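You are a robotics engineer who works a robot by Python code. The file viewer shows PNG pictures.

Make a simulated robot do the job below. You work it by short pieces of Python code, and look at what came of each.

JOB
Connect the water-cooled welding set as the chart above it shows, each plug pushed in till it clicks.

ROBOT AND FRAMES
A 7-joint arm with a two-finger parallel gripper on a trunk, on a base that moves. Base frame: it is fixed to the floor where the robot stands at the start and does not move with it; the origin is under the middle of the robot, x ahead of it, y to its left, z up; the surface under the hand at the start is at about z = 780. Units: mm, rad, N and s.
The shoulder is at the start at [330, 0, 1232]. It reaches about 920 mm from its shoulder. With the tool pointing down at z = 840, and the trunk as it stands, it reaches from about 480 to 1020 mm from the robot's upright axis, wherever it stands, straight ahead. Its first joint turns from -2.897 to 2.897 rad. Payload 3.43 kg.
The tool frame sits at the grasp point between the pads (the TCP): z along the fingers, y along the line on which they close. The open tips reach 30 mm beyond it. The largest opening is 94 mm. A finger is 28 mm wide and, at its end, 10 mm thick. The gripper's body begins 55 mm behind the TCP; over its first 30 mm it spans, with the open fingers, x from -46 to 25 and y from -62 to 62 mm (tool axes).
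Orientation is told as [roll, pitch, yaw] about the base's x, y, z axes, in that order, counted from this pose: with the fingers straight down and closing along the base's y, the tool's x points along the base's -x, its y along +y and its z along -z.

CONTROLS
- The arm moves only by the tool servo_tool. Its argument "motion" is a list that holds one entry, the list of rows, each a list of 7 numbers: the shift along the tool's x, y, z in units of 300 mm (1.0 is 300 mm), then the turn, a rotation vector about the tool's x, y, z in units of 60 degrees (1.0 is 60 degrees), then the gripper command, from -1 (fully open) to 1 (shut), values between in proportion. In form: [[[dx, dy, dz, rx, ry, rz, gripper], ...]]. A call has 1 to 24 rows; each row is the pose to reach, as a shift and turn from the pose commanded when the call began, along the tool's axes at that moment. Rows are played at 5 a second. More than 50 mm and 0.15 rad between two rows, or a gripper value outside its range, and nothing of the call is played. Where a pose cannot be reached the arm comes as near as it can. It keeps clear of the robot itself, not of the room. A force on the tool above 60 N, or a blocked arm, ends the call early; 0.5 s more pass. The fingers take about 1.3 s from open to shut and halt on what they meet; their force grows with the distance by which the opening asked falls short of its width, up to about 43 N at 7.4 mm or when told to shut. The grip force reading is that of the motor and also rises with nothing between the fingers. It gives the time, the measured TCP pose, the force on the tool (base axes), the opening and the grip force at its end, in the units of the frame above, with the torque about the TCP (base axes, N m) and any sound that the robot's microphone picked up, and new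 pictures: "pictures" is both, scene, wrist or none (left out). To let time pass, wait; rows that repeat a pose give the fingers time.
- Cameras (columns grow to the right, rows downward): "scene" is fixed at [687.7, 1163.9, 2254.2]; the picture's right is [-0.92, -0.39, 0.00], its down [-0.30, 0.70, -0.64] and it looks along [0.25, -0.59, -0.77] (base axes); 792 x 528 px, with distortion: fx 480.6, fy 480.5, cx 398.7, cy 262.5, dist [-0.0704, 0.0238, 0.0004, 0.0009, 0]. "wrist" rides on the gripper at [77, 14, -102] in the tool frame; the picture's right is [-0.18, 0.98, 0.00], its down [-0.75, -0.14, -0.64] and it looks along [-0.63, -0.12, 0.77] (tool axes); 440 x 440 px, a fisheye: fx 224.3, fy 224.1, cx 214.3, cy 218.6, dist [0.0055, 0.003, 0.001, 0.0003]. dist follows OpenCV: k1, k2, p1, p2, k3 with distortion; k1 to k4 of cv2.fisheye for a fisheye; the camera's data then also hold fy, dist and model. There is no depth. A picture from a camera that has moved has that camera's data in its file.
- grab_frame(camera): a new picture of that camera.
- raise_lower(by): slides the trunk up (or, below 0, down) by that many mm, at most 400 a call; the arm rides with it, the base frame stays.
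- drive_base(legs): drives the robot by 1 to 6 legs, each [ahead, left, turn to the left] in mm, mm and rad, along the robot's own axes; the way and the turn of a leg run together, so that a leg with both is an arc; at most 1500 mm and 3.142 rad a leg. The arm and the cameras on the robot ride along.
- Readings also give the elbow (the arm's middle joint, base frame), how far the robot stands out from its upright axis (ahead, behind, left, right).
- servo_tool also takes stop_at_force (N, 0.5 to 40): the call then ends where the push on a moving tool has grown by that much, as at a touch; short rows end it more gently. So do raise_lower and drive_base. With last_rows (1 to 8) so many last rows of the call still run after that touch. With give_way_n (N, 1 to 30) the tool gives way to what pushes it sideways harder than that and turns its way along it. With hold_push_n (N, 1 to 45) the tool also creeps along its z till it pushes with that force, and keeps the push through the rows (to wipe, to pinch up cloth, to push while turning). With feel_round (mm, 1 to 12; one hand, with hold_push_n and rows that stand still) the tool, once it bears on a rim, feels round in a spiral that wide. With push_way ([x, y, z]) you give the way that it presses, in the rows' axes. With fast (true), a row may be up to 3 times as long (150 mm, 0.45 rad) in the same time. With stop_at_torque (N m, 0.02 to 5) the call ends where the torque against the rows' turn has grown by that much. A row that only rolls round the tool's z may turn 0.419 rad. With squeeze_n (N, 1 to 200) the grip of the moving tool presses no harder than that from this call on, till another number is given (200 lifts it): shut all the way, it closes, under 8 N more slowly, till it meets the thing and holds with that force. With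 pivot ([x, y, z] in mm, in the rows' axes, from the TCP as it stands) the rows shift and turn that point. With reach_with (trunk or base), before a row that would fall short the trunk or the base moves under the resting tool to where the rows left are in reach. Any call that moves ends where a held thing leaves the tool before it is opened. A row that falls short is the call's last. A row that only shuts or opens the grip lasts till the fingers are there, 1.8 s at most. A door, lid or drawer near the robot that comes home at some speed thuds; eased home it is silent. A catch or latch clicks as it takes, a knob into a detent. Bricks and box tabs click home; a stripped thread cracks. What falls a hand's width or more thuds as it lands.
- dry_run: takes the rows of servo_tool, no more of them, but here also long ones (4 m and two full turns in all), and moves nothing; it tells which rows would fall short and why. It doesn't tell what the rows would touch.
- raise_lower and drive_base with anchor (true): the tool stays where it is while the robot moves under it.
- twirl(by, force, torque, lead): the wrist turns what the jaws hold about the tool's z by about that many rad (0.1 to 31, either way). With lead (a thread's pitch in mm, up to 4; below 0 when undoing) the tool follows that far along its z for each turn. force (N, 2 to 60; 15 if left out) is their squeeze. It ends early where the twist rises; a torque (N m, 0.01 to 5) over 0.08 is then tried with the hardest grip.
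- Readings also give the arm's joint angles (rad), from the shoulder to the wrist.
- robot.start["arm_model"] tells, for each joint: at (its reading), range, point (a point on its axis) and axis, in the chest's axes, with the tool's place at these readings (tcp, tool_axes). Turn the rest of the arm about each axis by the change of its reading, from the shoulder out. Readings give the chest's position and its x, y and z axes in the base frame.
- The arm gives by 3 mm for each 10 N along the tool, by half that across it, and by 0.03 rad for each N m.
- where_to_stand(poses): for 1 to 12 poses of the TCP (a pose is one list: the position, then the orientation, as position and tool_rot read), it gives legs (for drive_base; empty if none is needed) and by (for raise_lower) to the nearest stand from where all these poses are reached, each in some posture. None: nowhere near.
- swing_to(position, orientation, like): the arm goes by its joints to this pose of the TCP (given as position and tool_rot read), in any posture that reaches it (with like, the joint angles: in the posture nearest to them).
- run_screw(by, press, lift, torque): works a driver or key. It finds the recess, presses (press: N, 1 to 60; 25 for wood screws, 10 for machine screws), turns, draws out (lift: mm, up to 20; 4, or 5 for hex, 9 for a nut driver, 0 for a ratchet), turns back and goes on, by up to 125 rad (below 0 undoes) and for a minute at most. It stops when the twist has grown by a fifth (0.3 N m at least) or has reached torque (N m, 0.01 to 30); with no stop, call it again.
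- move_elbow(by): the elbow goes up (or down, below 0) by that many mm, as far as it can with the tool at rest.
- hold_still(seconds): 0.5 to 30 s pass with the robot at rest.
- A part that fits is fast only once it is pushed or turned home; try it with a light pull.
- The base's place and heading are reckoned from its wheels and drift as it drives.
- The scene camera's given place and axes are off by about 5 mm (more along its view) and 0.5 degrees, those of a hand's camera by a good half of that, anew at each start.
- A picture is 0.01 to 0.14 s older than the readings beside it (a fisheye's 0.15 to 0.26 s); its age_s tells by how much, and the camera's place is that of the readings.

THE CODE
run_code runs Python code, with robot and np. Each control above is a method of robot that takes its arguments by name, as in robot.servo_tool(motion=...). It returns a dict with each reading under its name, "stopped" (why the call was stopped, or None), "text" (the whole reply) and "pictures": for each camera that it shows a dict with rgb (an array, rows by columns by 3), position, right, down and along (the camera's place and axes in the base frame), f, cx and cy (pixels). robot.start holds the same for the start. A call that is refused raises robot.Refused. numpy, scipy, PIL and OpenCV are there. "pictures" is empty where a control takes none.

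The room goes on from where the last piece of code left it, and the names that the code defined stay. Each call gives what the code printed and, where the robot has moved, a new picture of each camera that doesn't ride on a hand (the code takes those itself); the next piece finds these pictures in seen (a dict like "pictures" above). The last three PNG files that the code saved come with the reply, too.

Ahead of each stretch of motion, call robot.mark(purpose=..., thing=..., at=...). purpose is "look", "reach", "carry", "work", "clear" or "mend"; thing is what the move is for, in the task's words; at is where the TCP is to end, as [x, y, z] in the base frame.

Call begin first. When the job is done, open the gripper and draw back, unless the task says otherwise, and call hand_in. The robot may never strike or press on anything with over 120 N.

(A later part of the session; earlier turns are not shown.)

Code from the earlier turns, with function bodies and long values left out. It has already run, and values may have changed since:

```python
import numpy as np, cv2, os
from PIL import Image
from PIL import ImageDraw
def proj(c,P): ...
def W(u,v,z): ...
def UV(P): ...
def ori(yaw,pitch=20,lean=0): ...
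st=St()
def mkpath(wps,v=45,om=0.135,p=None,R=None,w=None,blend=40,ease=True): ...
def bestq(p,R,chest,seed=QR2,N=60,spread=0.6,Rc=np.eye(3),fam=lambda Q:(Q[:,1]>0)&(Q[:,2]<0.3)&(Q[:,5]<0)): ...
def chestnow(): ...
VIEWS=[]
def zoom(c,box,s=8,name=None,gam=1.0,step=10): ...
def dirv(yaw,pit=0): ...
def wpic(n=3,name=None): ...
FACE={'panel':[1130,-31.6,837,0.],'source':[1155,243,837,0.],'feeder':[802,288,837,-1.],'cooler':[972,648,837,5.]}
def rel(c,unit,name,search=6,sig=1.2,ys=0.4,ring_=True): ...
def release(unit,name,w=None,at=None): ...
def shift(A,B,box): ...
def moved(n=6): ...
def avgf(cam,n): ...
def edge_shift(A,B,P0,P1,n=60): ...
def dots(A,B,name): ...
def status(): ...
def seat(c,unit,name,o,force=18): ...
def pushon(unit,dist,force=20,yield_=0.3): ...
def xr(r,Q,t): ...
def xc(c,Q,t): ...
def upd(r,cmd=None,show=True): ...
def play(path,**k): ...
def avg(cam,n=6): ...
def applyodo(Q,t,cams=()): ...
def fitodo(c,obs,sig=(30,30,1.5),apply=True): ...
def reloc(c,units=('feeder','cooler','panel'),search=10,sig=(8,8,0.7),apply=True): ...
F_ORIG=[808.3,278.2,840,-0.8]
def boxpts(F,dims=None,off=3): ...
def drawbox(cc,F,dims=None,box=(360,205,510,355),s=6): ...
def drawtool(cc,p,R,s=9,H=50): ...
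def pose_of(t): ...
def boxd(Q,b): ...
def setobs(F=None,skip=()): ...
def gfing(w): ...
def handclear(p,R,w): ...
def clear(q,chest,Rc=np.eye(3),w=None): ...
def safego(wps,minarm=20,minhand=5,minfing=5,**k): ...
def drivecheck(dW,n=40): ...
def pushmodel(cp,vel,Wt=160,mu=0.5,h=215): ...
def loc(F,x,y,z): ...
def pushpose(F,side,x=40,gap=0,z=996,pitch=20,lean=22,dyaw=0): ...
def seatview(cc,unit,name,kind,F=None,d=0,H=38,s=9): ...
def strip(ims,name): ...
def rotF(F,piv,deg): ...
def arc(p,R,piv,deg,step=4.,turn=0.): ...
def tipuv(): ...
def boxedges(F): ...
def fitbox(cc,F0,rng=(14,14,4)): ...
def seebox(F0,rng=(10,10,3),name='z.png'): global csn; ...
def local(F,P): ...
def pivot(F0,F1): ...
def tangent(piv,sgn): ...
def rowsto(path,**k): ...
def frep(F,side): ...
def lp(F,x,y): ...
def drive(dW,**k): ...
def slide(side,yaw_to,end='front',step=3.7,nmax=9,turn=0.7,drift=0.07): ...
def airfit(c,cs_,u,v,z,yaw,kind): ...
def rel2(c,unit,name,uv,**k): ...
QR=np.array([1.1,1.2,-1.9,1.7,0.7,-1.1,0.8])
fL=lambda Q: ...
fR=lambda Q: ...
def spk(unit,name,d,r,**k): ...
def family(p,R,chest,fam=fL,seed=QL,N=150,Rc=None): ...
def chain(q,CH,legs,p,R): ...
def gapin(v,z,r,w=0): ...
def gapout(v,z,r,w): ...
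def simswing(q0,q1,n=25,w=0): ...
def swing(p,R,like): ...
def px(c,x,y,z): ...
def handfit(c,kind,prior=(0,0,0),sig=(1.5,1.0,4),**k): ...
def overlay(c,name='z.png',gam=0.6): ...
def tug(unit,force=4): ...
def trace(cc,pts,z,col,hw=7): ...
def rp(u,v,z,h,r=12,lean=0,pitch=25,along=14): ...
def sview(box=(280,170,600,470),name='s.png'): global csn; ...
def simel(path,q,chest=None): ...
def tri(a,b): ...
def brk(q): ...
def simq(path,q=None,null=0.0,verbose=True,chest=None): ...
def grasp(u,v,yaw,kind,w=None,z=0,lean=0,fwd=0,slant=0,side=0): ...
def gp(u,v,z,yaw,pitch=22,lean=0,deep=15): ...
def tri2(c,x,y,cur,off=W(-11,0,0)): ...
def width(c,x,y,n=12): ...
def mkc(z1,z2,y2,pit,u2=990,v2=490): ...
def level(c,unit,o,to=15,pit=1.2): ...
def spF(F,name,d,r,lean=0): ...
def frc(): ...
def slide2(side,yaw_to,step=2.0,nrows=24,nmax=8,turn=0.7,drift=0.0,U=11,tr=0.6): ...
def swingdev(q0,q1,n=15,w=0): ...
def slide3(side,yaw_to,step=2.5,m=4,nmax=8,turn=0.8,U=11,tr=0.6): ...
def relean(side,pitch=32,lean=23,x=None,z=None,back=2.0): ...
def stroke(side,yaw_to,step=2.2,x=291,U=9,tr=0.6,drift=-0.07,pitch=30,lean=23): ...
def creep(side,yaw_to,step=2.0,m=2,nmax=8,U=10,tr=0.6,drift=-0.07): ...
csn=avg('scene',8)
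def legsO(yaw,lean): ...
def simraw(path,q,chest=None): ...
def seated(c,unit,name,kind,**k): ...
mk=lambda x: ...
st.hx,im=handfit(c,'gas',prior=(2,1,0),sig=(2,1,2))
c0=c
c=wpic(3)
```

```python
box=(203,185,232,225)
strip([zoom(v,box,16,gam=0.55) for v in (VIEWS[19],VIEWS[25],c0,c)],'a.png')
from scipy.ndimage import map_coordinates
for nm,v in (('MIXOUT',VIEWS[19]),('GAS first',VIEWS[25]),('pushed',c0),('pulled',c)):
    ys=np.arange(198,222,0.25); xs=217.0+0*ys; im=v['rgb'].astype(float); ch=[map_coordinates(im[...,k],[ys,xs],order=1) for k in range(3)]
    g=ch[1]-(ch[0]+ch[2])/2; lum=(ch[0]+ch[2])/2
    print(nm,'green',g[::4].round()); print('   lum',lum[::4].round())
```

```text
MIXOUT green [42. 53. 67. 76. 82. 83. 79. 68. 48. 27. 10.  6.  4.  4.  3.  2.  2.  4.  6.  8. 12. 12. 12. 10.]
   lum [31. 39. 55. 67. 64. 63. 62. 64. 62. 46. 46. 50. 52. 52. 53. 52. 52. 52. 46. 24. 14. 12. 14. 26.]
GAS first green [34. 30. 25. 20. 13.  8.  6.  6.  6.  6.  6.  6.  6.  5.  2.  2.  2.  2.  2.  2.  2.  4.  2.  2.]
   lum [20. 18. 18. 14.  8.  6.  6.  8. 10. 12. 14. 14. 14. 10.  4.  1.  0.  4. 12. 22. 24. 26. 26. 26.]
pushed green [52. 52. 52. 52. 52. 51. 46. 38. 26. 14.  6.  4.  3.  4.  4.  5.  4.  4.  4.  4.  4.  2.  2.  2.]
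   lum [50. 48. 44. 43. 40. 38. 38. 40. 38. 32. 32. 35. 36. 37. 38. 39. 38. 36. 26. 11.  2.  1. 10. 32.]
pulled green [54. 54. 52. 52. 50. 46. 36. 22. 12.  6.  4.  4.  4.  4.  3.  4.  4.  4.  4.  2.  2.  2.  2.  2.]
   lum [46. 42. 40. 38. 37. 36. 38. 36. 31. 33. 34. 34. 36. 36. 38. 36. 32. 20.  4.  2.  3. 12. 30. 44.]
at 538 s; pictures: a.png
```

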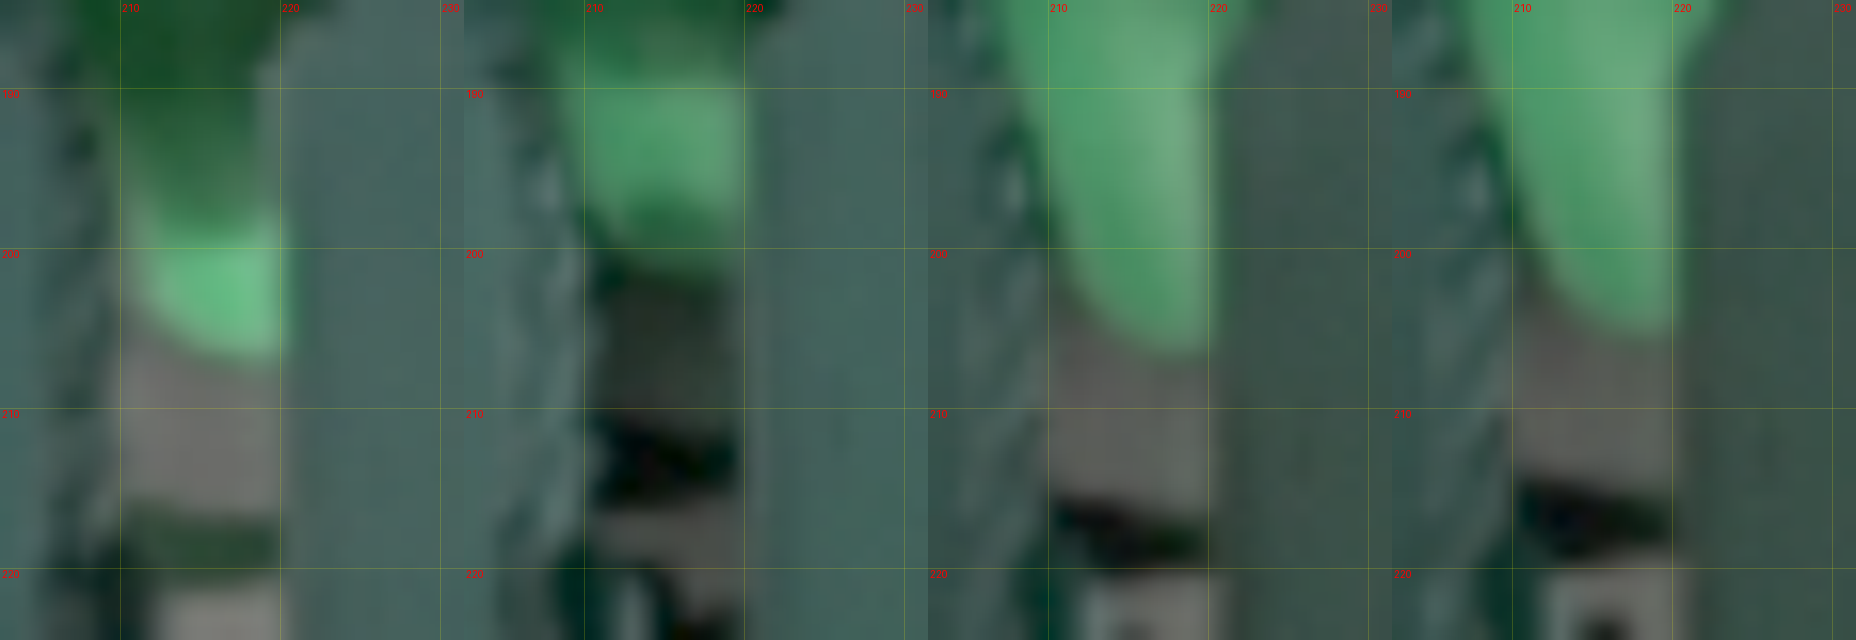

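```python
release('feeder','GAS'); st.hx=np.zeros(5); st.held=0; setobs()
```

```text
t539.4 S [709.3 342.5 923.1] F [-0.4  0.1 -0.6] M [-0.01 -0.    0.  ] w 28.3 0.1 q [ 0.58  0.38 -1.59  2.07  0.06 -1.82  0.97] elb [ 459.   39. 1007.] sh [ 319.   67. 1350.] clr (122, 'wristax', 'feeder') |  ['mean force: [0.07, 0.52, -0.41]', 'stops so far: 3, the hardest at 74 N']
at 539 s; pictures: scene
```

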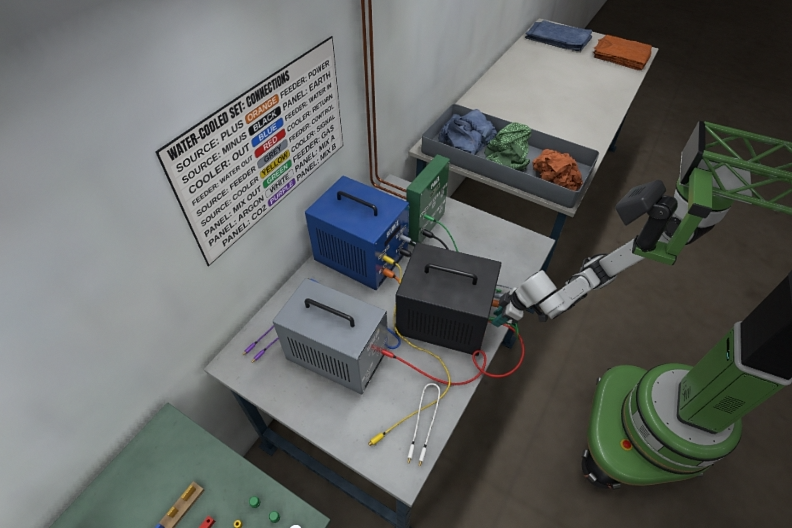

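```python
F=list(FACE['feeder']); Fs=seebox(F); print('hand-based',np.round(F,1))
for x,z,pit,lean in ((290,990,30,23),(290,996,30,23),(285,996,30,20),(290,1000,25,20),(280,996,30,23)):
    p,R=pushpose(F,1,x,10,z,pit,lean); print(x,z,pit,lean,UV(p).round(),handclear(p,R,0))
```

```text
feeder [730.8 293.7 840.   14. ] {'FL': [705.0, 411.0], 'FR': [763.0, 178.0], 'RR': [1054.0, 251.0], 'RL': [996.0, 484.0], 'C': [879.0, 331.0]}
hand-based [729.2 294.9 841.1  13.8]
290 990 30 23 [ 963.  509. 1014.] {'body': (22, 'feeder'), 'cam': (56, 'feeder'), 'fing': (9, 'feeder')}
290 996 30 23 [ 963.  509. 1020.] {'body': (27, 'feeder'), 'cam': (59, 'feeder'), 'fing': (9, 'feeder')}
285 996 30 20 [ 958.  506. 1020.] {'body': (26, 'feeder'), 'cam': (57, 'feeder'), 'fing': (9, 'feeder')}
290 1000 25 20 [ 965.  508. 1026.] {'body': (34, 'feeder'), 'cam': (70, 'feeder'), 'fing': (9, 'feeder')}
280 996 30 23 [ 953.  507. 1020.] {'body': (27, 'feeder'), 'cam': (59, 'feeder'), 'fing': (9, 'feeder')}
at 539 s; pictures: z.png
```

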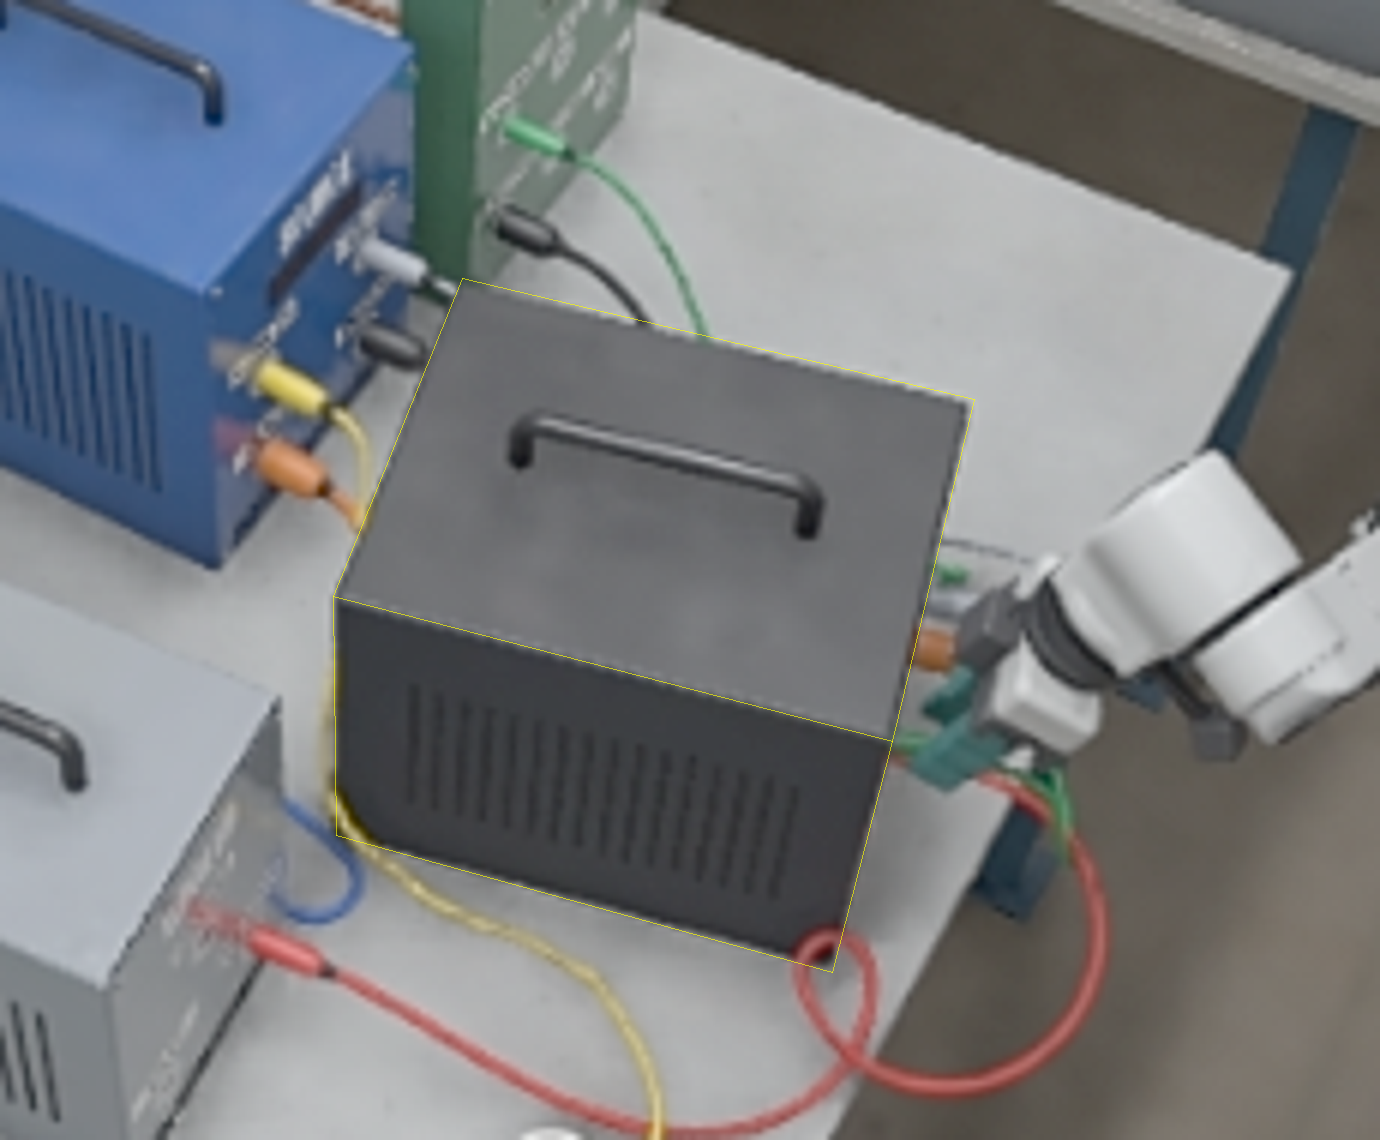

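```python
def frontpose(F,y=-104,gap=0,z=992,pitch=38,dyaw=-15,lean=0):
    "shut fingertips at the feeder's front face"
    R=ori(F[3]+dyaw,pitch,lean); n=-dirv(F[3]); tipc=loc(F,0,y,z); g=gfing(0); g=g[g[:,2]==30]
    p=tipc-R@[0,0,30]; d=((p+g@R.T-tipc)@n).min(); return p+n*(gap-d),R
F0=Fs; pv=np.array(UV(loc(F0,35,-120,0))[:2]); F1=rotF(F0,pv,-11); F2=rotF(F1,np.array(UV(loc(F1,285,110,0))[:2]),7)
for F in (F0,F1,F2): print(np.round(F,1),{k:v.round().tolist() for k,v in boxpts(F).items()},np.linalg.norm(boxpts(F)['C']-boxpts(F_ORIG)['C']).round())
def evalst(ch,items,fam,seed):
    out=[]
    for nm,F,(p,R) in items:
        setobs(F); q,sc,cl,m=bestq(p,R,ch,seed=seed,fam=fam); out.append(round(float(sc),1))
    setobs(); return out
items=[('c0',F0,pushpose(F0,1,288,0,992,30,23)),('c1',F1,pushpose(F1,1,295,0,992,30,23)),('b0',F1,frontpose(F1)),('b1',F2,frontpose(F2))]
for u in (320,380,440):
    for v in (67,160,260,360):
        print(u,v,evalst(W(u,v,1350),items,fR,QR))
```

```text
[730.8 293.7 840.   14. ] {'FL': [705.0, 411.0], 'FR': [763.0, 178.0], 'RR': [1054.0, 251.0], 'RL': [996.0, 484.0], 'C': [879.0, 331.0]} 99.0
[752.5 304.3 840.    3. ] {'FL': [749.0, 424.0], 'FR': [762.0, 185.0], 'RR': [1061.0, 200.0], 'RL': [1049.0, 440.0], 'C': [905.0, 312.0]} 67.0
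[769.8 270.9 840.   10. ] {'FL': [752.0, 390.0], 'FR': [794.0, 153.0], 'RR': [1089.0, 206.0], 'RL': [1047.0, 442.0], 'C': [920.0, 298.0]} 46.0
320 67 [-1.0, -1.0, 0.6, 0.8]
320 160 [1.6, -1.0, 0.7, 0.8]
320 260 [1.6, 1.6, 0.5, 0.7]
320 360 [1.5, 1.6, 0.6, 0.9]
380 67 [1.6, -1.0, 0.4, 0.6]
380 160 [1.5, 1.5, 0.3, 0.3]
380 260 [1.4, 1.5, 0.1, 0.3]
380 360 [1.3, 1.5, 0.2, 0.5]
440 67 [1.4, 1.5, 0.1, 0.2]
440 160 [1.2, 1.3, -1.0, -1.0]
440 260 [1.2, 1.3, -1.0, -1.0]
440 360 [1.2, 1.4, -1.0, 0.3]
at 539 s; pictures: none, as the robot has not moved
```

```python
for pit,dy in ((38,-15),(28,-15),(28,0)):
  items=[('c0',F0,pushpose(F0,1,288,0,992,30,23)),('c1',F1,pushpose(F1,1,295,0,992,30,23)),('b0',F1,frontpose(F1,pitch=pit,dyaw=dy)),('b1',F2,frontpose(F2,pitch=pit,dyaw=dy))]
  for u,v,z in ((320,260,1350),(320,260,1400),(290,330,1350),(290,400,1350),(320,400,1350),(320,460,1350)):
    print(pit,dy,u,v,z,evalst(W(u,v,z),items,fR,QR))
setobs(F1); print(handclear(*frontpose(F1,pitch=28,gap=5),0),handclear(*frontpose(F1,pitch=38,gap=5),0)); setobs()
```

```text
38 -15 320 260 1350 [1.6, 1.6, 0.5, 0.7]
38 -15 320 260 1400 [1.6, 1.6, 0.7, 0.9]
38 -15 290 330 1350 [1.6, 1.7, 0.8, 1.0]
38 -15 290 400 1350 [1.6, 1.7, 0.9, 1.2]
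38 -15 320 400 1350 [1.5, 1.6, 0.7, 1.0]
38 -15 320 460 1350 [1.6, 1.6, 0.9, 1.2]
28 -15 320 260 1350 [1.6, 1.6, 0.5, 0.7]
28 -15 320 260 1400 [1.6, 1.6, 0.8, 0.9]
28 -15 290 330 1350 [1.6, 1.7, 0.8, 1.0]
28 -15 290 400 1350 [1.6, 1.7, 0.9, 1.3]
28 -15 320 400 1350 [1.5, 1.6, 0.7, 1.1]
28 -15 320 460 1350 [1.6, 1.6, 1.0, 1.3]
28 0 320 260 1350 [1.6, 1.6, 0.5, 0.7]
28 0 320 260 1400 [1.6, 1.6, 0.8, 1.0]
28 0 290 330 1350 [1.6, 1.7, 0.8, 1.1]
28 0 290 400 1350 [1.6, 1.7, 1.0, 1.4]
28 0 320 400 1350 [1.5, 1.6, 0.8, 1.2]
28 0 320 460 1350 [1.6, 1.6, 1.0, 1.4]
{'body': (39, 'feeder'), 'cam': (137, 'feeder'), 'fing': (3, 'feeder')} {'body': (41, 'feeder'), 'cam': (141, 'feeder'), 'fing': (3, 'feeder')}
at 539 s; pictures: none, as the robot has not moved
```

```python
a=dirv(FACE['feeder'][3]); FACE['feeder']=[730,294.3,840,13.9]; F0=FACE['feeder']; setobs()
w1=[(st.p-a*15+[0,0,45],st.R,28),(st.p-a*12+[0,0,125],ori(13,25,-5),0)]
p1=mkpath(w1,v=35); q1=simq(p1)
ch,Rc=chestnow(); dW=W(320,460,1350)-ch; dW[2]=0; print(UV(dW))
pp,Rp=pushpose(F0,1,286,16,992,30,23)
w2=[(pp+W(-45,22,55),Rp,0),(pp+W(-4,2,12),Rp,0)]
p2=mkpath(w2,p=p1[-1][0]+dW,R=p1[-1][1],w=0,v=40); q2=simq(p2,q=q1,chest=ch+dW)
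```

```text
5 rows; end q [ 0.44  1.13 -1.75  2.37  0.71 -1.94  1.69] elb [ 647.    2. 1184.] arm (139, 'feeder', 'wristax', 0) hand (28, 'feeder', 'body', 0) fing (8, 'pGAS', 0) margin (0.0, 'j6', 2) err 16.2
[  0.51115753 392.61348729   0.        ]
11 rows; end q [ 0.69  1.48 -2.03  1.72  0.7  -1.23  1.14] elb [ 650.  294. 1298.] arm (132, 'feeder', 'fore', 10) hand (38, 'feeder', 'body', 10) fing (15, 'cooler', 10) margin (0.2, 'j4', 0) err 0.0
at 539 s; pictures: none, as the robot has not moved
```

```python
for dz,bk,pit,ln in ((75,40,35,0),(75,40,40,-15),(90,35,45,-15),(75,40,35,-23)):
    w1=[(st.p-a*14+[0,0,40],st.R,28),(st.p-a*bk+[0,0,dz],ori(13,pit,ln),0)]
    p1=mkpath(w1,v=35); q1=simq(p1); print('   drive',min(min(handclear(p1[-1][0]+dW*f,p1[-1][1],0).values()) for f in np.linspace(0,1,30)))
```

```text
4 rows; end q [ 0.66  0.33 -1.75  2.3  -0.21 -1.92  0.96] elb [438.  41. 997.] arm (140, 'feeder', 'wristax', 0) hand (29, 'feeder', 'body', 0) fing (8, 'pGAS', 0) margin (0.07, 'j6', 1) err 0.0
   drive (31, 'feeder')
6 rows; end q [ 0.49  0.3  -1.68  2.18 -0.47 -1.98  0.8 ] elb [433.  65. 995.] arm (138, 'feeder', 'wristax', 0) hand (27, 'feeder', 'body', 0) fing (7, 'pGAS', 0) margin (0.0, 'j6', 3) err 4.2
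   drive (29, 'feeder')
6 rows; end q [ 0.51  0.25 -1.67  2.19 -0.58 -1.9   0.72] elb [417.  69. 990.] arm (140, 'feeder', 'wristax', 0) hand (29, 'feeder', 'body', 0) fing (8, 'pGAS', 0) margin (0.02, 'j6', 3) err 0.0
   drive (26, 'feeder')
6 rows; end q [ 0.24  0.32 -1.45  2.11 -0.47 -2.01  0.72] elb [ 445.   91. 1000.] arm (139, 'feeder', 'wristax', 0) hand (28, 'feeder', 'body', 0) fing (8, 'pGAS', 0) margin (0.0, 'j6', 2) err 51.6
   drive (29, 'feeder')
at 539 s; pictures: none, as the robot has not moved
```

```python
w1=[(st.p-a*16+[0,0,40],ori(13.5,30,0),28),(st.p-a*42+[0,0,72],ori(13,42,0),10)]
p1=mkpath(w1,v=30); q1=simq(p1)
w2=[(pp+W(-60,25,55),Rp,0),(pp+W(-4,2,12),Rp,0)]
p2=mkpath(w2,p=p1[-1][0]+dW,R=p1[-1][1],w=0,v=40); q2=simq(p2,q=q1,chest=ch+dW)
r=play(p1)
robot.mark(purpose='reach',thing='left wall of the feeder, to slide it back to its place',at=[float(x) for x in pp])
if drivecheck(dW)>20: r=drive(dW)
c=wpic(3,'b.png'); reloc(c,('cooler',),search=20)
```

```text
4 rows; end q [ 0.84  0.32 -1.98  2.29 -0.36 -1.8   0.97] elb [421.  26. 993.] arm (142, 'feeder', 'wristax', 0) hand (31, 'feeder', 'body', 0) fing (7, 'pGAS', 0) margin (0.16, 'j6', 1) err 0.0
11 rows; end q [ 0.68  0.88 -1.39  1.64  0.26 -1.56  0.56] elb [ 588.  341. 1119.] arm (40, 'feeder', 'elb', 10) hand (38, 'feeder', 'body', 10) fing (15, 'cooler', 10) margin (0.15, 'j6', 3) err 0.0
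t540.7 S [ 672.2  333.2 1005.5] F [ 0.1 -0.4 -0.1] M [-0.02 -0.03 -0.01] w 10.4 0.1 q [ 0.84  0.34 -2.    2.3  -0.36 -1.8   0.99] elb [427.  21. 996.] sh [ 319.   67. 1350.] clr (224, 'elb', 'pCONTROL') |  ['stops so far: 3, the hardest at 74 N']
drive clearance (33, 'feeder', 'fing', np.float64(0.23))
t543.4 S [ 675.5  715.5 1005.2] F [-0.7  0.  -0.2] M [-0.01  0.01 -0.01] w 10.4 0.0 q [ 0.83  0.34 -1.99  2.3  -0.35 -1.81  0.99] elb [429. 405. 994.] sh [ 322.  450. 1351.] clr (197, 'upper', 'pGAS') |  ['stops so far: 3, the hardest at 74 N']
[54.6, 395.2, 0.006]
odo fix du,dv,deg,dz [-1.13  2.45  0.13 -0.13] sd [3.85 4.79 0.59] chi 0.2 ['OUT', 'SIGNAL']
at 543 s; pictures: scene, b.png
```

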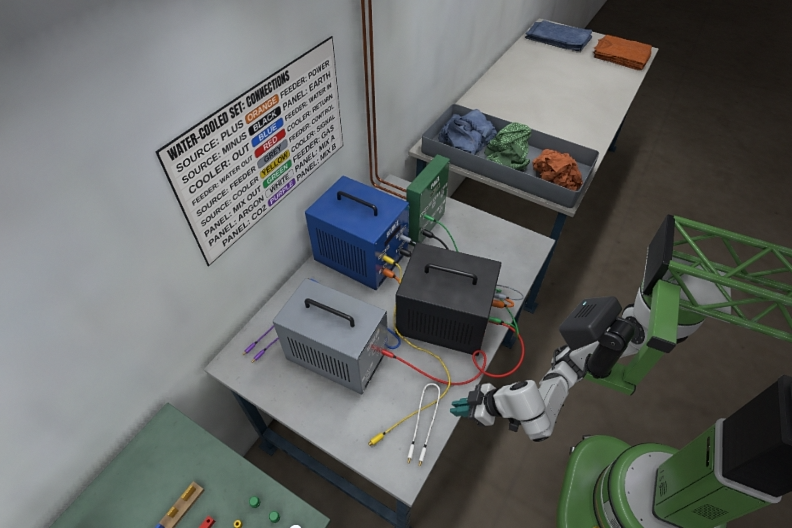

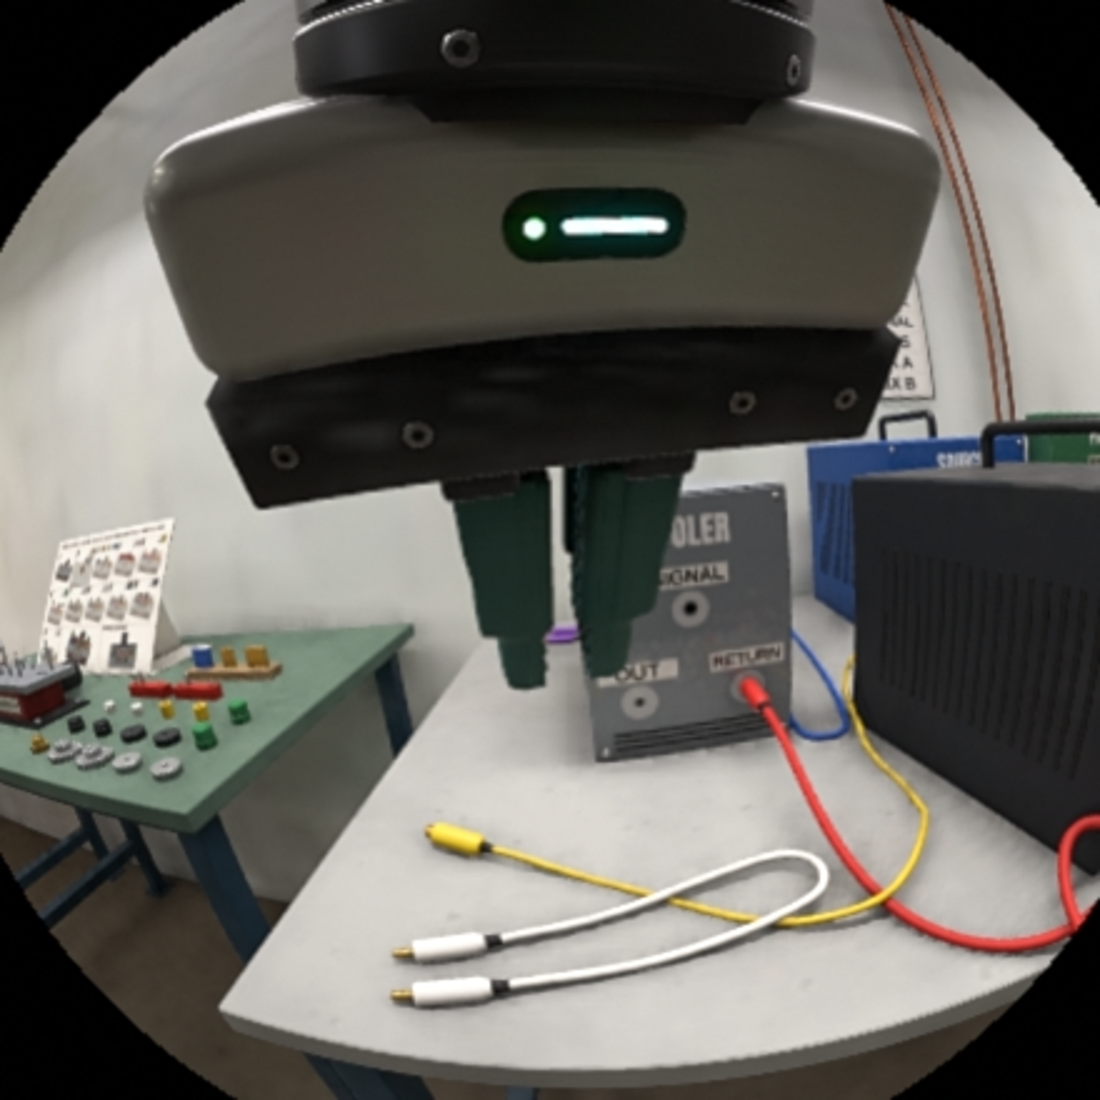

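```python
r=upd(robot.move_elbow(by=90),(st.p,st.R))
F0=FACE['feeder']; pp,Rp=pushpose(F0,1,286,14,992,30,23)
w2=[(pp+W(-60,25,55),Rp,0),(pp+W(-4,2,14),Rp,0)]
p2=mkpath(w2,v=40); q2=simq(p2)
setobs(F1); p3=mkpath([(*pushpose(F1,1,295,0,992,30,23),0)],p=p2[-1][0],R=p2[-1][1],w=0); simq(p3[-1:],q=q2); setobs()
```

```text
t544.8 S [ 674.3  717.9 1005.1] F [0.6 0.4 0.9] M [ 0.02 -0.01  0.01] w 10.4 0.1 q [ 0.62  0.8  -2.08  2.36 -0.06 -1.87  1.52] elb [ 559.  361. 1076.] sh [ 322.  451. 1349.] clr (100, 'upper', 'feeder') |  ['stops so far: 3, the hardest at 74 N']
11 rows; end q [ 0.73  1.17 -1.72  1.69  0.5  -1.45  0.86] elb [ 624.  292. 1200.] arm (86, 'feeder', 'elb', 3) hand (39, 'feeder', 'body', 10) fing (16, 'feeder', 10) margin (0.14, 'j6', 0) err 0.0
1 rows; end q [ 0.61  1.2  -1.66  1.3   0.57 -1.34  0.86] elb [ 645.  328. 1211.] arm (93, 'fh', 'elb', 0) hand (18, 'cooler', 'body', 0) fing (-1, 'feeder', 0) margin (0.67, 'j6', 0) err 0.0
at 545 s; pictures: scene
```

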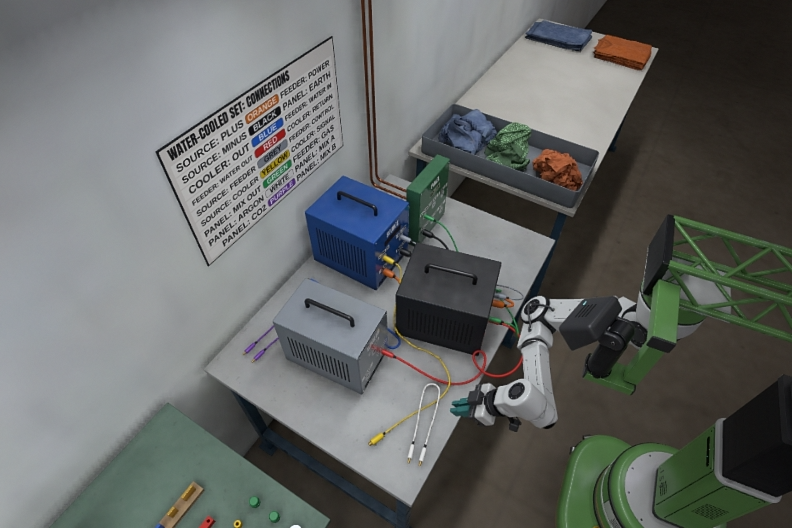

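```python
pv=np.array(UV(loc(F0,35,-120,0))[:2])
for dd in (0,-3,-6,-9,-11,-13):
    Fx=rotF(F0,pv,dd); setobs(Fx); print(dd,handclear(*pushpose(Fx,1,290,0,996,30,23),0))
setobs()
pp,Rp=pushpose(F0,1,286,14,995,30,23)
w2=[(pp+W(-60,25,55),Rp,0),(pp+W(-3,2,10),Rp,0),(pp,Rp,0)]
r=safego(w2,v=40,blend=25)
c=wpic(3,'b.png')
im=Image.open('b.png'); d=ImageDraw.Draw(im)
def P2(P): uv=proj(c,P); return ((439-uv[0]+.5)*2.5,(439-uv[1]+.5)*2.5)
for A,B in (((0,120,1020),(300,120,1020)),((300,120,1020),(300,120,780)),((300,120,780),(0,120,780))):
    d.line([P2(loc(F0,*(np.array(A)+(np.array(B)-A)*t))) for t in np.linspace(0,1,30)],fill=(255,255,0))
im.save('b.png')
```

```text
0 {'body': (24, 'feeder'), 'cam': (51, 'feeder'), 'fing': (-1, 'feeder')}
-3 {'body': (24, 'feeder'), 'cam': (51, 'feeder'), 'fing': (-1, 'feeder')}
-6 {'body': (19, 'cooler'), 'cam': (51, 'feeder'), 'fing': (-1, 'feeder')}
-9 {'body': (24, 'feeder'), 'cam': (51, 'feeder'), 'fing': (-1, 'feeder')}
-11 {'body': (23, 'cooler'), 'cam': (51, 'feeder'), 'fing': (-1, 'feeder')}
-13 {'body': (24, 'feeder'), 'cam': (51, 'feeder'), 'fing': (0, 'feeder')}
12 rows; end q [ 0.72  1.16 -1.73  1.66  0.49 -1.43  0.86] elb [ 623.  294. 1195.] arm (86, 'feeder', 'elb', 4) hand (28, 'feeder', 'body', 11) fing (13, 'feeder', 11) margin (0.14, 'j6', 0) err 0.0
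t547.7 S [993.5 512.5 998.8] F [-0.1 -0.5 -0.5] M [-0.04 -0.05 -0.03] w 0.0 33.4 q [ 0.72  1.18 -1.75  1.66  0.51 -1.41  0.87] elb [ 621.  294. 1203.] sh [ 322.  451. 1349.] clr (89, 'elb', 'fh') |  ['stops so far: 3, the hardest at 74 N']
at 548 s; pictures: scene, b.png
```

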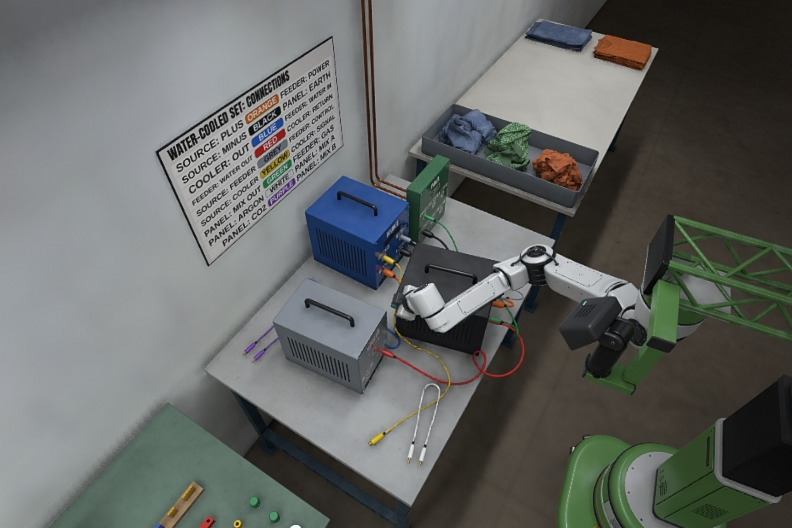

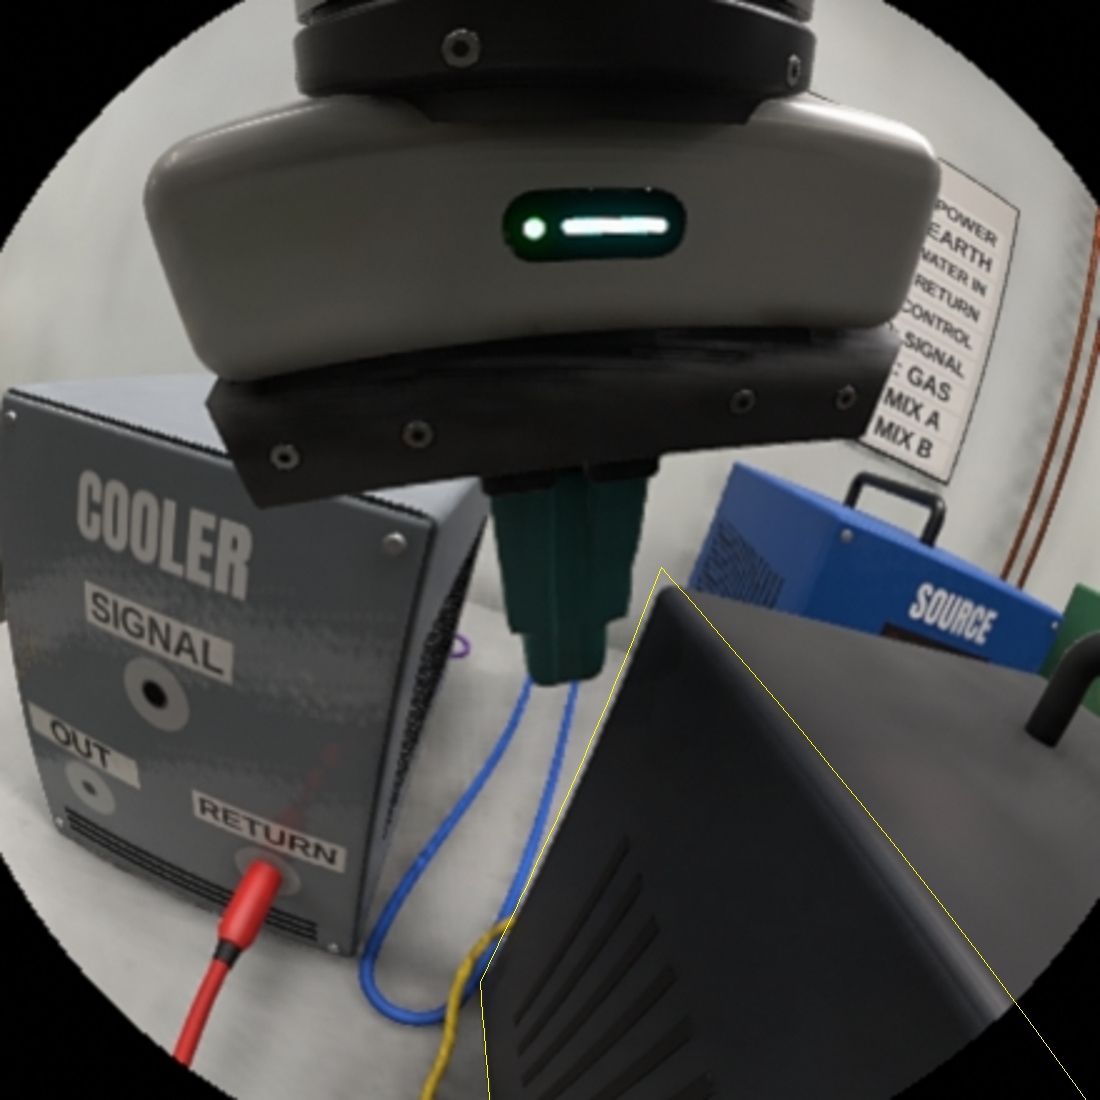

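```python
n=-dirv(F0[3]+90); pe=pushpose(rotF(F0,pv,-11),1,286,0,995,30,23)[0]
robot.mark(purpose='work',thing='slide the feeder back to its place',at=[float(x) for x in pe])
r=play([(st.p+n*d,st.R,0) for d in (5,9,12,14,16,18,20,22,24)],stop_at_force=5)
print(local(F0,tipuv()).round(1),tipuv()[2])
if r['stopped']: creep(1,3,nmax=7,tr=0.5)
```

```text
t549.5 S [997.7 498.2 998.4] F [-0.5  2.3  1.5] M [ 0.04  0.03 -0.01] w 0.0 33.0 q [ 0.75  1.18 -1.74  1.65  0.51 -1.39  0.84] elb [ 618.  284. 1202.] sh [ 322.  451. 1349.] clr (86, 'elb', 'fh') | stopped in row 7: the force on the tool changed by as much as was asked; th ['stops so far: 3, the hardest at 74 N']
[287.3 132.3] 995.7921442821412
  t 550.6 n,t,up [25.3 14.1  3.3] |F| 29.0 moved [ 0.5 -0.3 -1.3] tip [287. 132.] th 13.9 
  t 551.2 n,t,up [31.8 16.8  4.9] |F| 36.0 moved [-0. -0.  0.] tip [287. 132.] th 13.9 
  t 552.0 n,t,up [33.5 14.8  6.1] |F| 37.0 moved [0.5 2.7 1.2] tip [289. 132.] th 13.8 
  t 552.7 n,t,up [36.8 15.8  9.5] |F| 41.0 moved [2.9 1.5 0.1] tip [288. 132.] th 13.1 
  t 553.4 n,t,up [38.1 22.5  6.3] |F| 45.0 moved [ 2.9  1.4 -0.1] tip [286. 133.] th 12.5 
  t 554.0 n,t,up [38.1 16.4  8.3] |F| 42.0 moved [ 0.9  3.5 -0.5] tip [289. 133.] th 12.3 
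  t 554.6 n,t,up [37.9 11.1 12.4] |F| 41.0 moved [2.9 1.6 0.3] tip [288. 133.] th 11.6 
feeder [734.1 297.6 840.   11.2] {'FL': [714.0, 416.0], 'FR': [760.0, 180.0], 'RR': [1055.0, 239.0], 'RL': [1008.0, 474.0], 'C': [884.0, 327.0]}
tip [287. 133.]
at 555 s; pictures: scene, z.png
```

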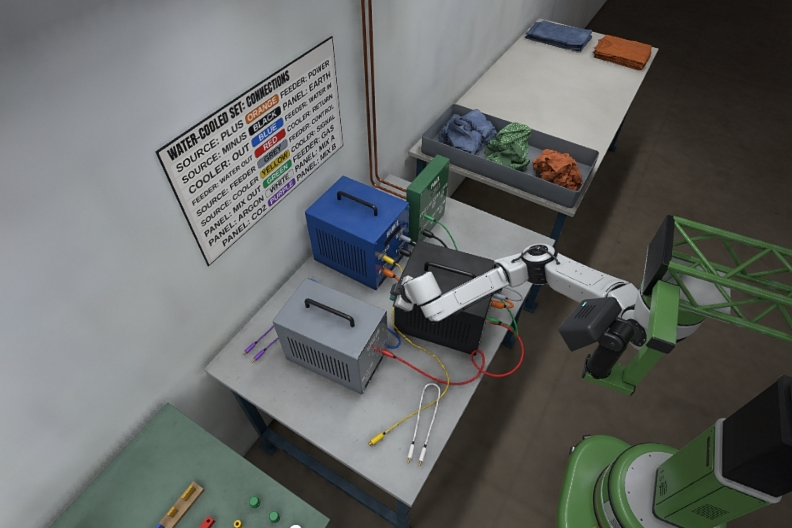

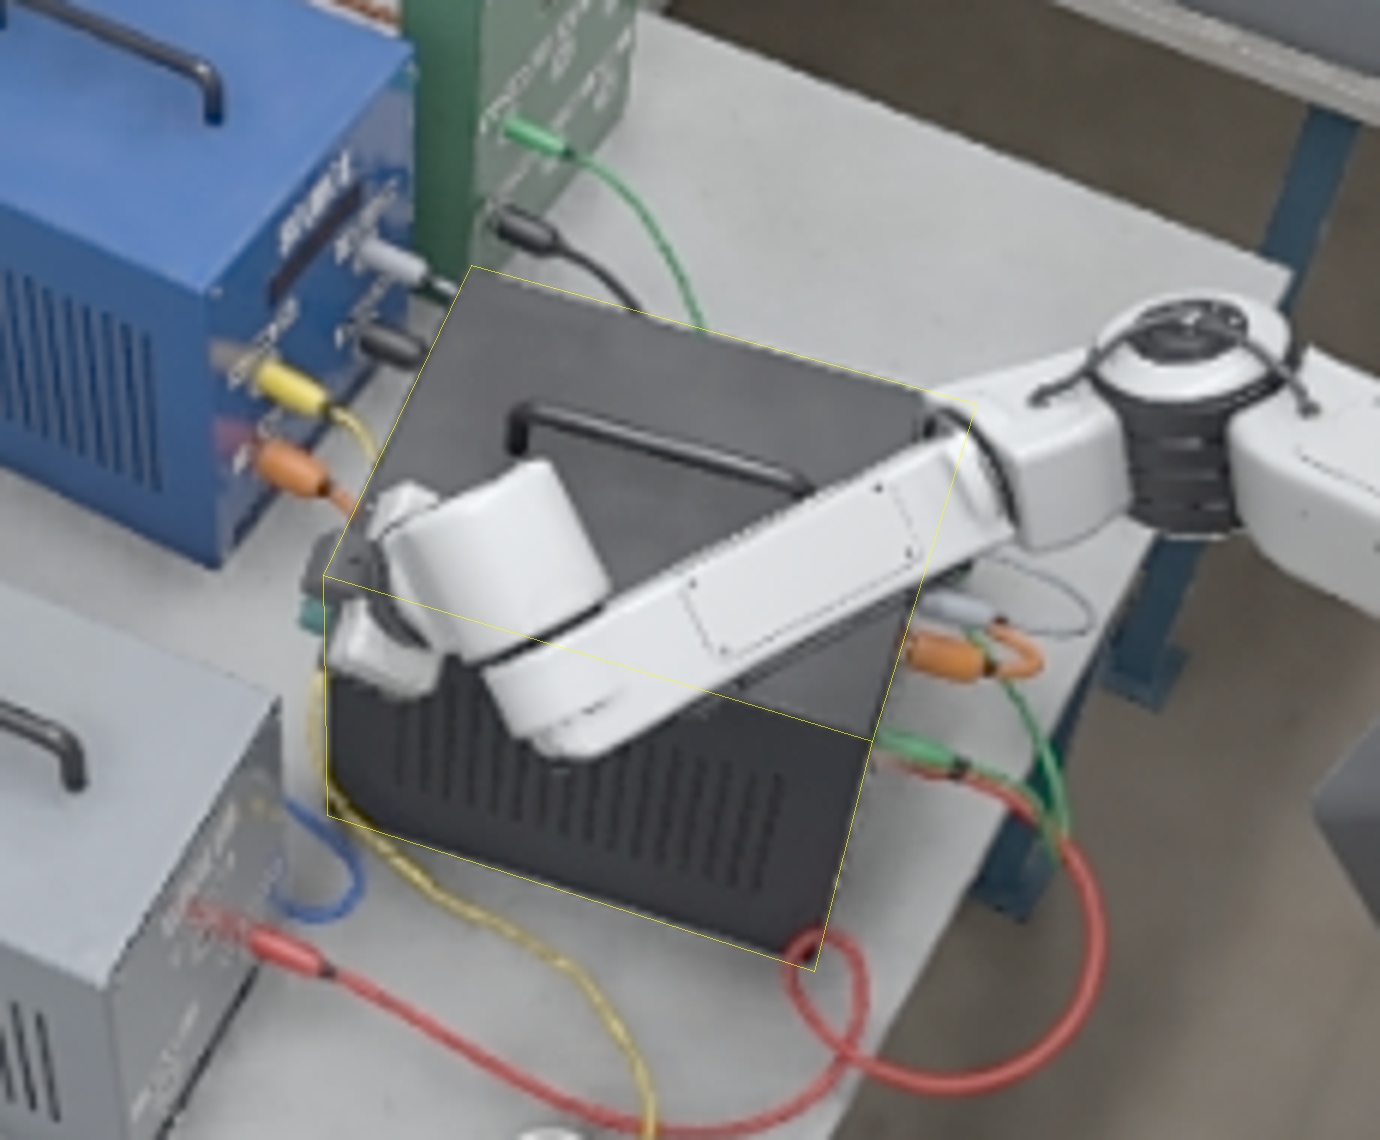

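```python
Z0=csn; creep(1,3,nmax=8,tr=0.5)
def closeups(cs,name='a.png'):
    rows=[]
    for box in ((368,232,416,290),(480,282,528,340)):
        rows.append([zoom(c_,box,9,gam=0.75) for c_ in cs])
    strip(rows[0]+rows[1],name)
closeups([Z0,csn])
```

```text
t 555.4 n,t,up [38.9 13.   9.7] |F| 42.0 moved [3.8 3.9 0.8] tip [287. 134.] th 10.4 
  t 556.1 n,t,up [37.8 15.9 12. ] |F| 43.0 moved [ 3.2  3.9 -0.1] tip [288. 134.] th 9.6 
  t 556.8 n,t,up [36.6 16.2 10.5] |F| 41.0 moved [ 1.   2.5 -0.5] tip [289. 134.] th 9.4 
  t 557.3 n,t,up [39.8 20.2 10.8] |F| 46.0 moved [3.4 1.6 0.7] tip [288. 135.] th 8.6 
  t 558.0 n,t,up [40.3 22.9  8.1] |F| 47.0 moved [2.2 2.2 1.3] tip [288. 135.] th 8.1 
  t 559.0 n,t,up [10.5  0.5 -3.7] |F| 11.0 moved [ 1.1  1.9 -1.9] tip [288. 135.] th 7.9 stopped in row 2: the force on the tool passed its limit at 75 N (the 
feeder [739.9 299.9 840.    8.2] {'FL': [726.0, 419.0], 'FR': [760.0, 182.0], 'RR': [1057.0, 225.0], 'RL': [1023.0, 462.0], 'C': [891.0, 322.0]}
tip [290. 132.]
at 559 s; hardest force stop 75 N; pictures: scene, z.png, a.png
```

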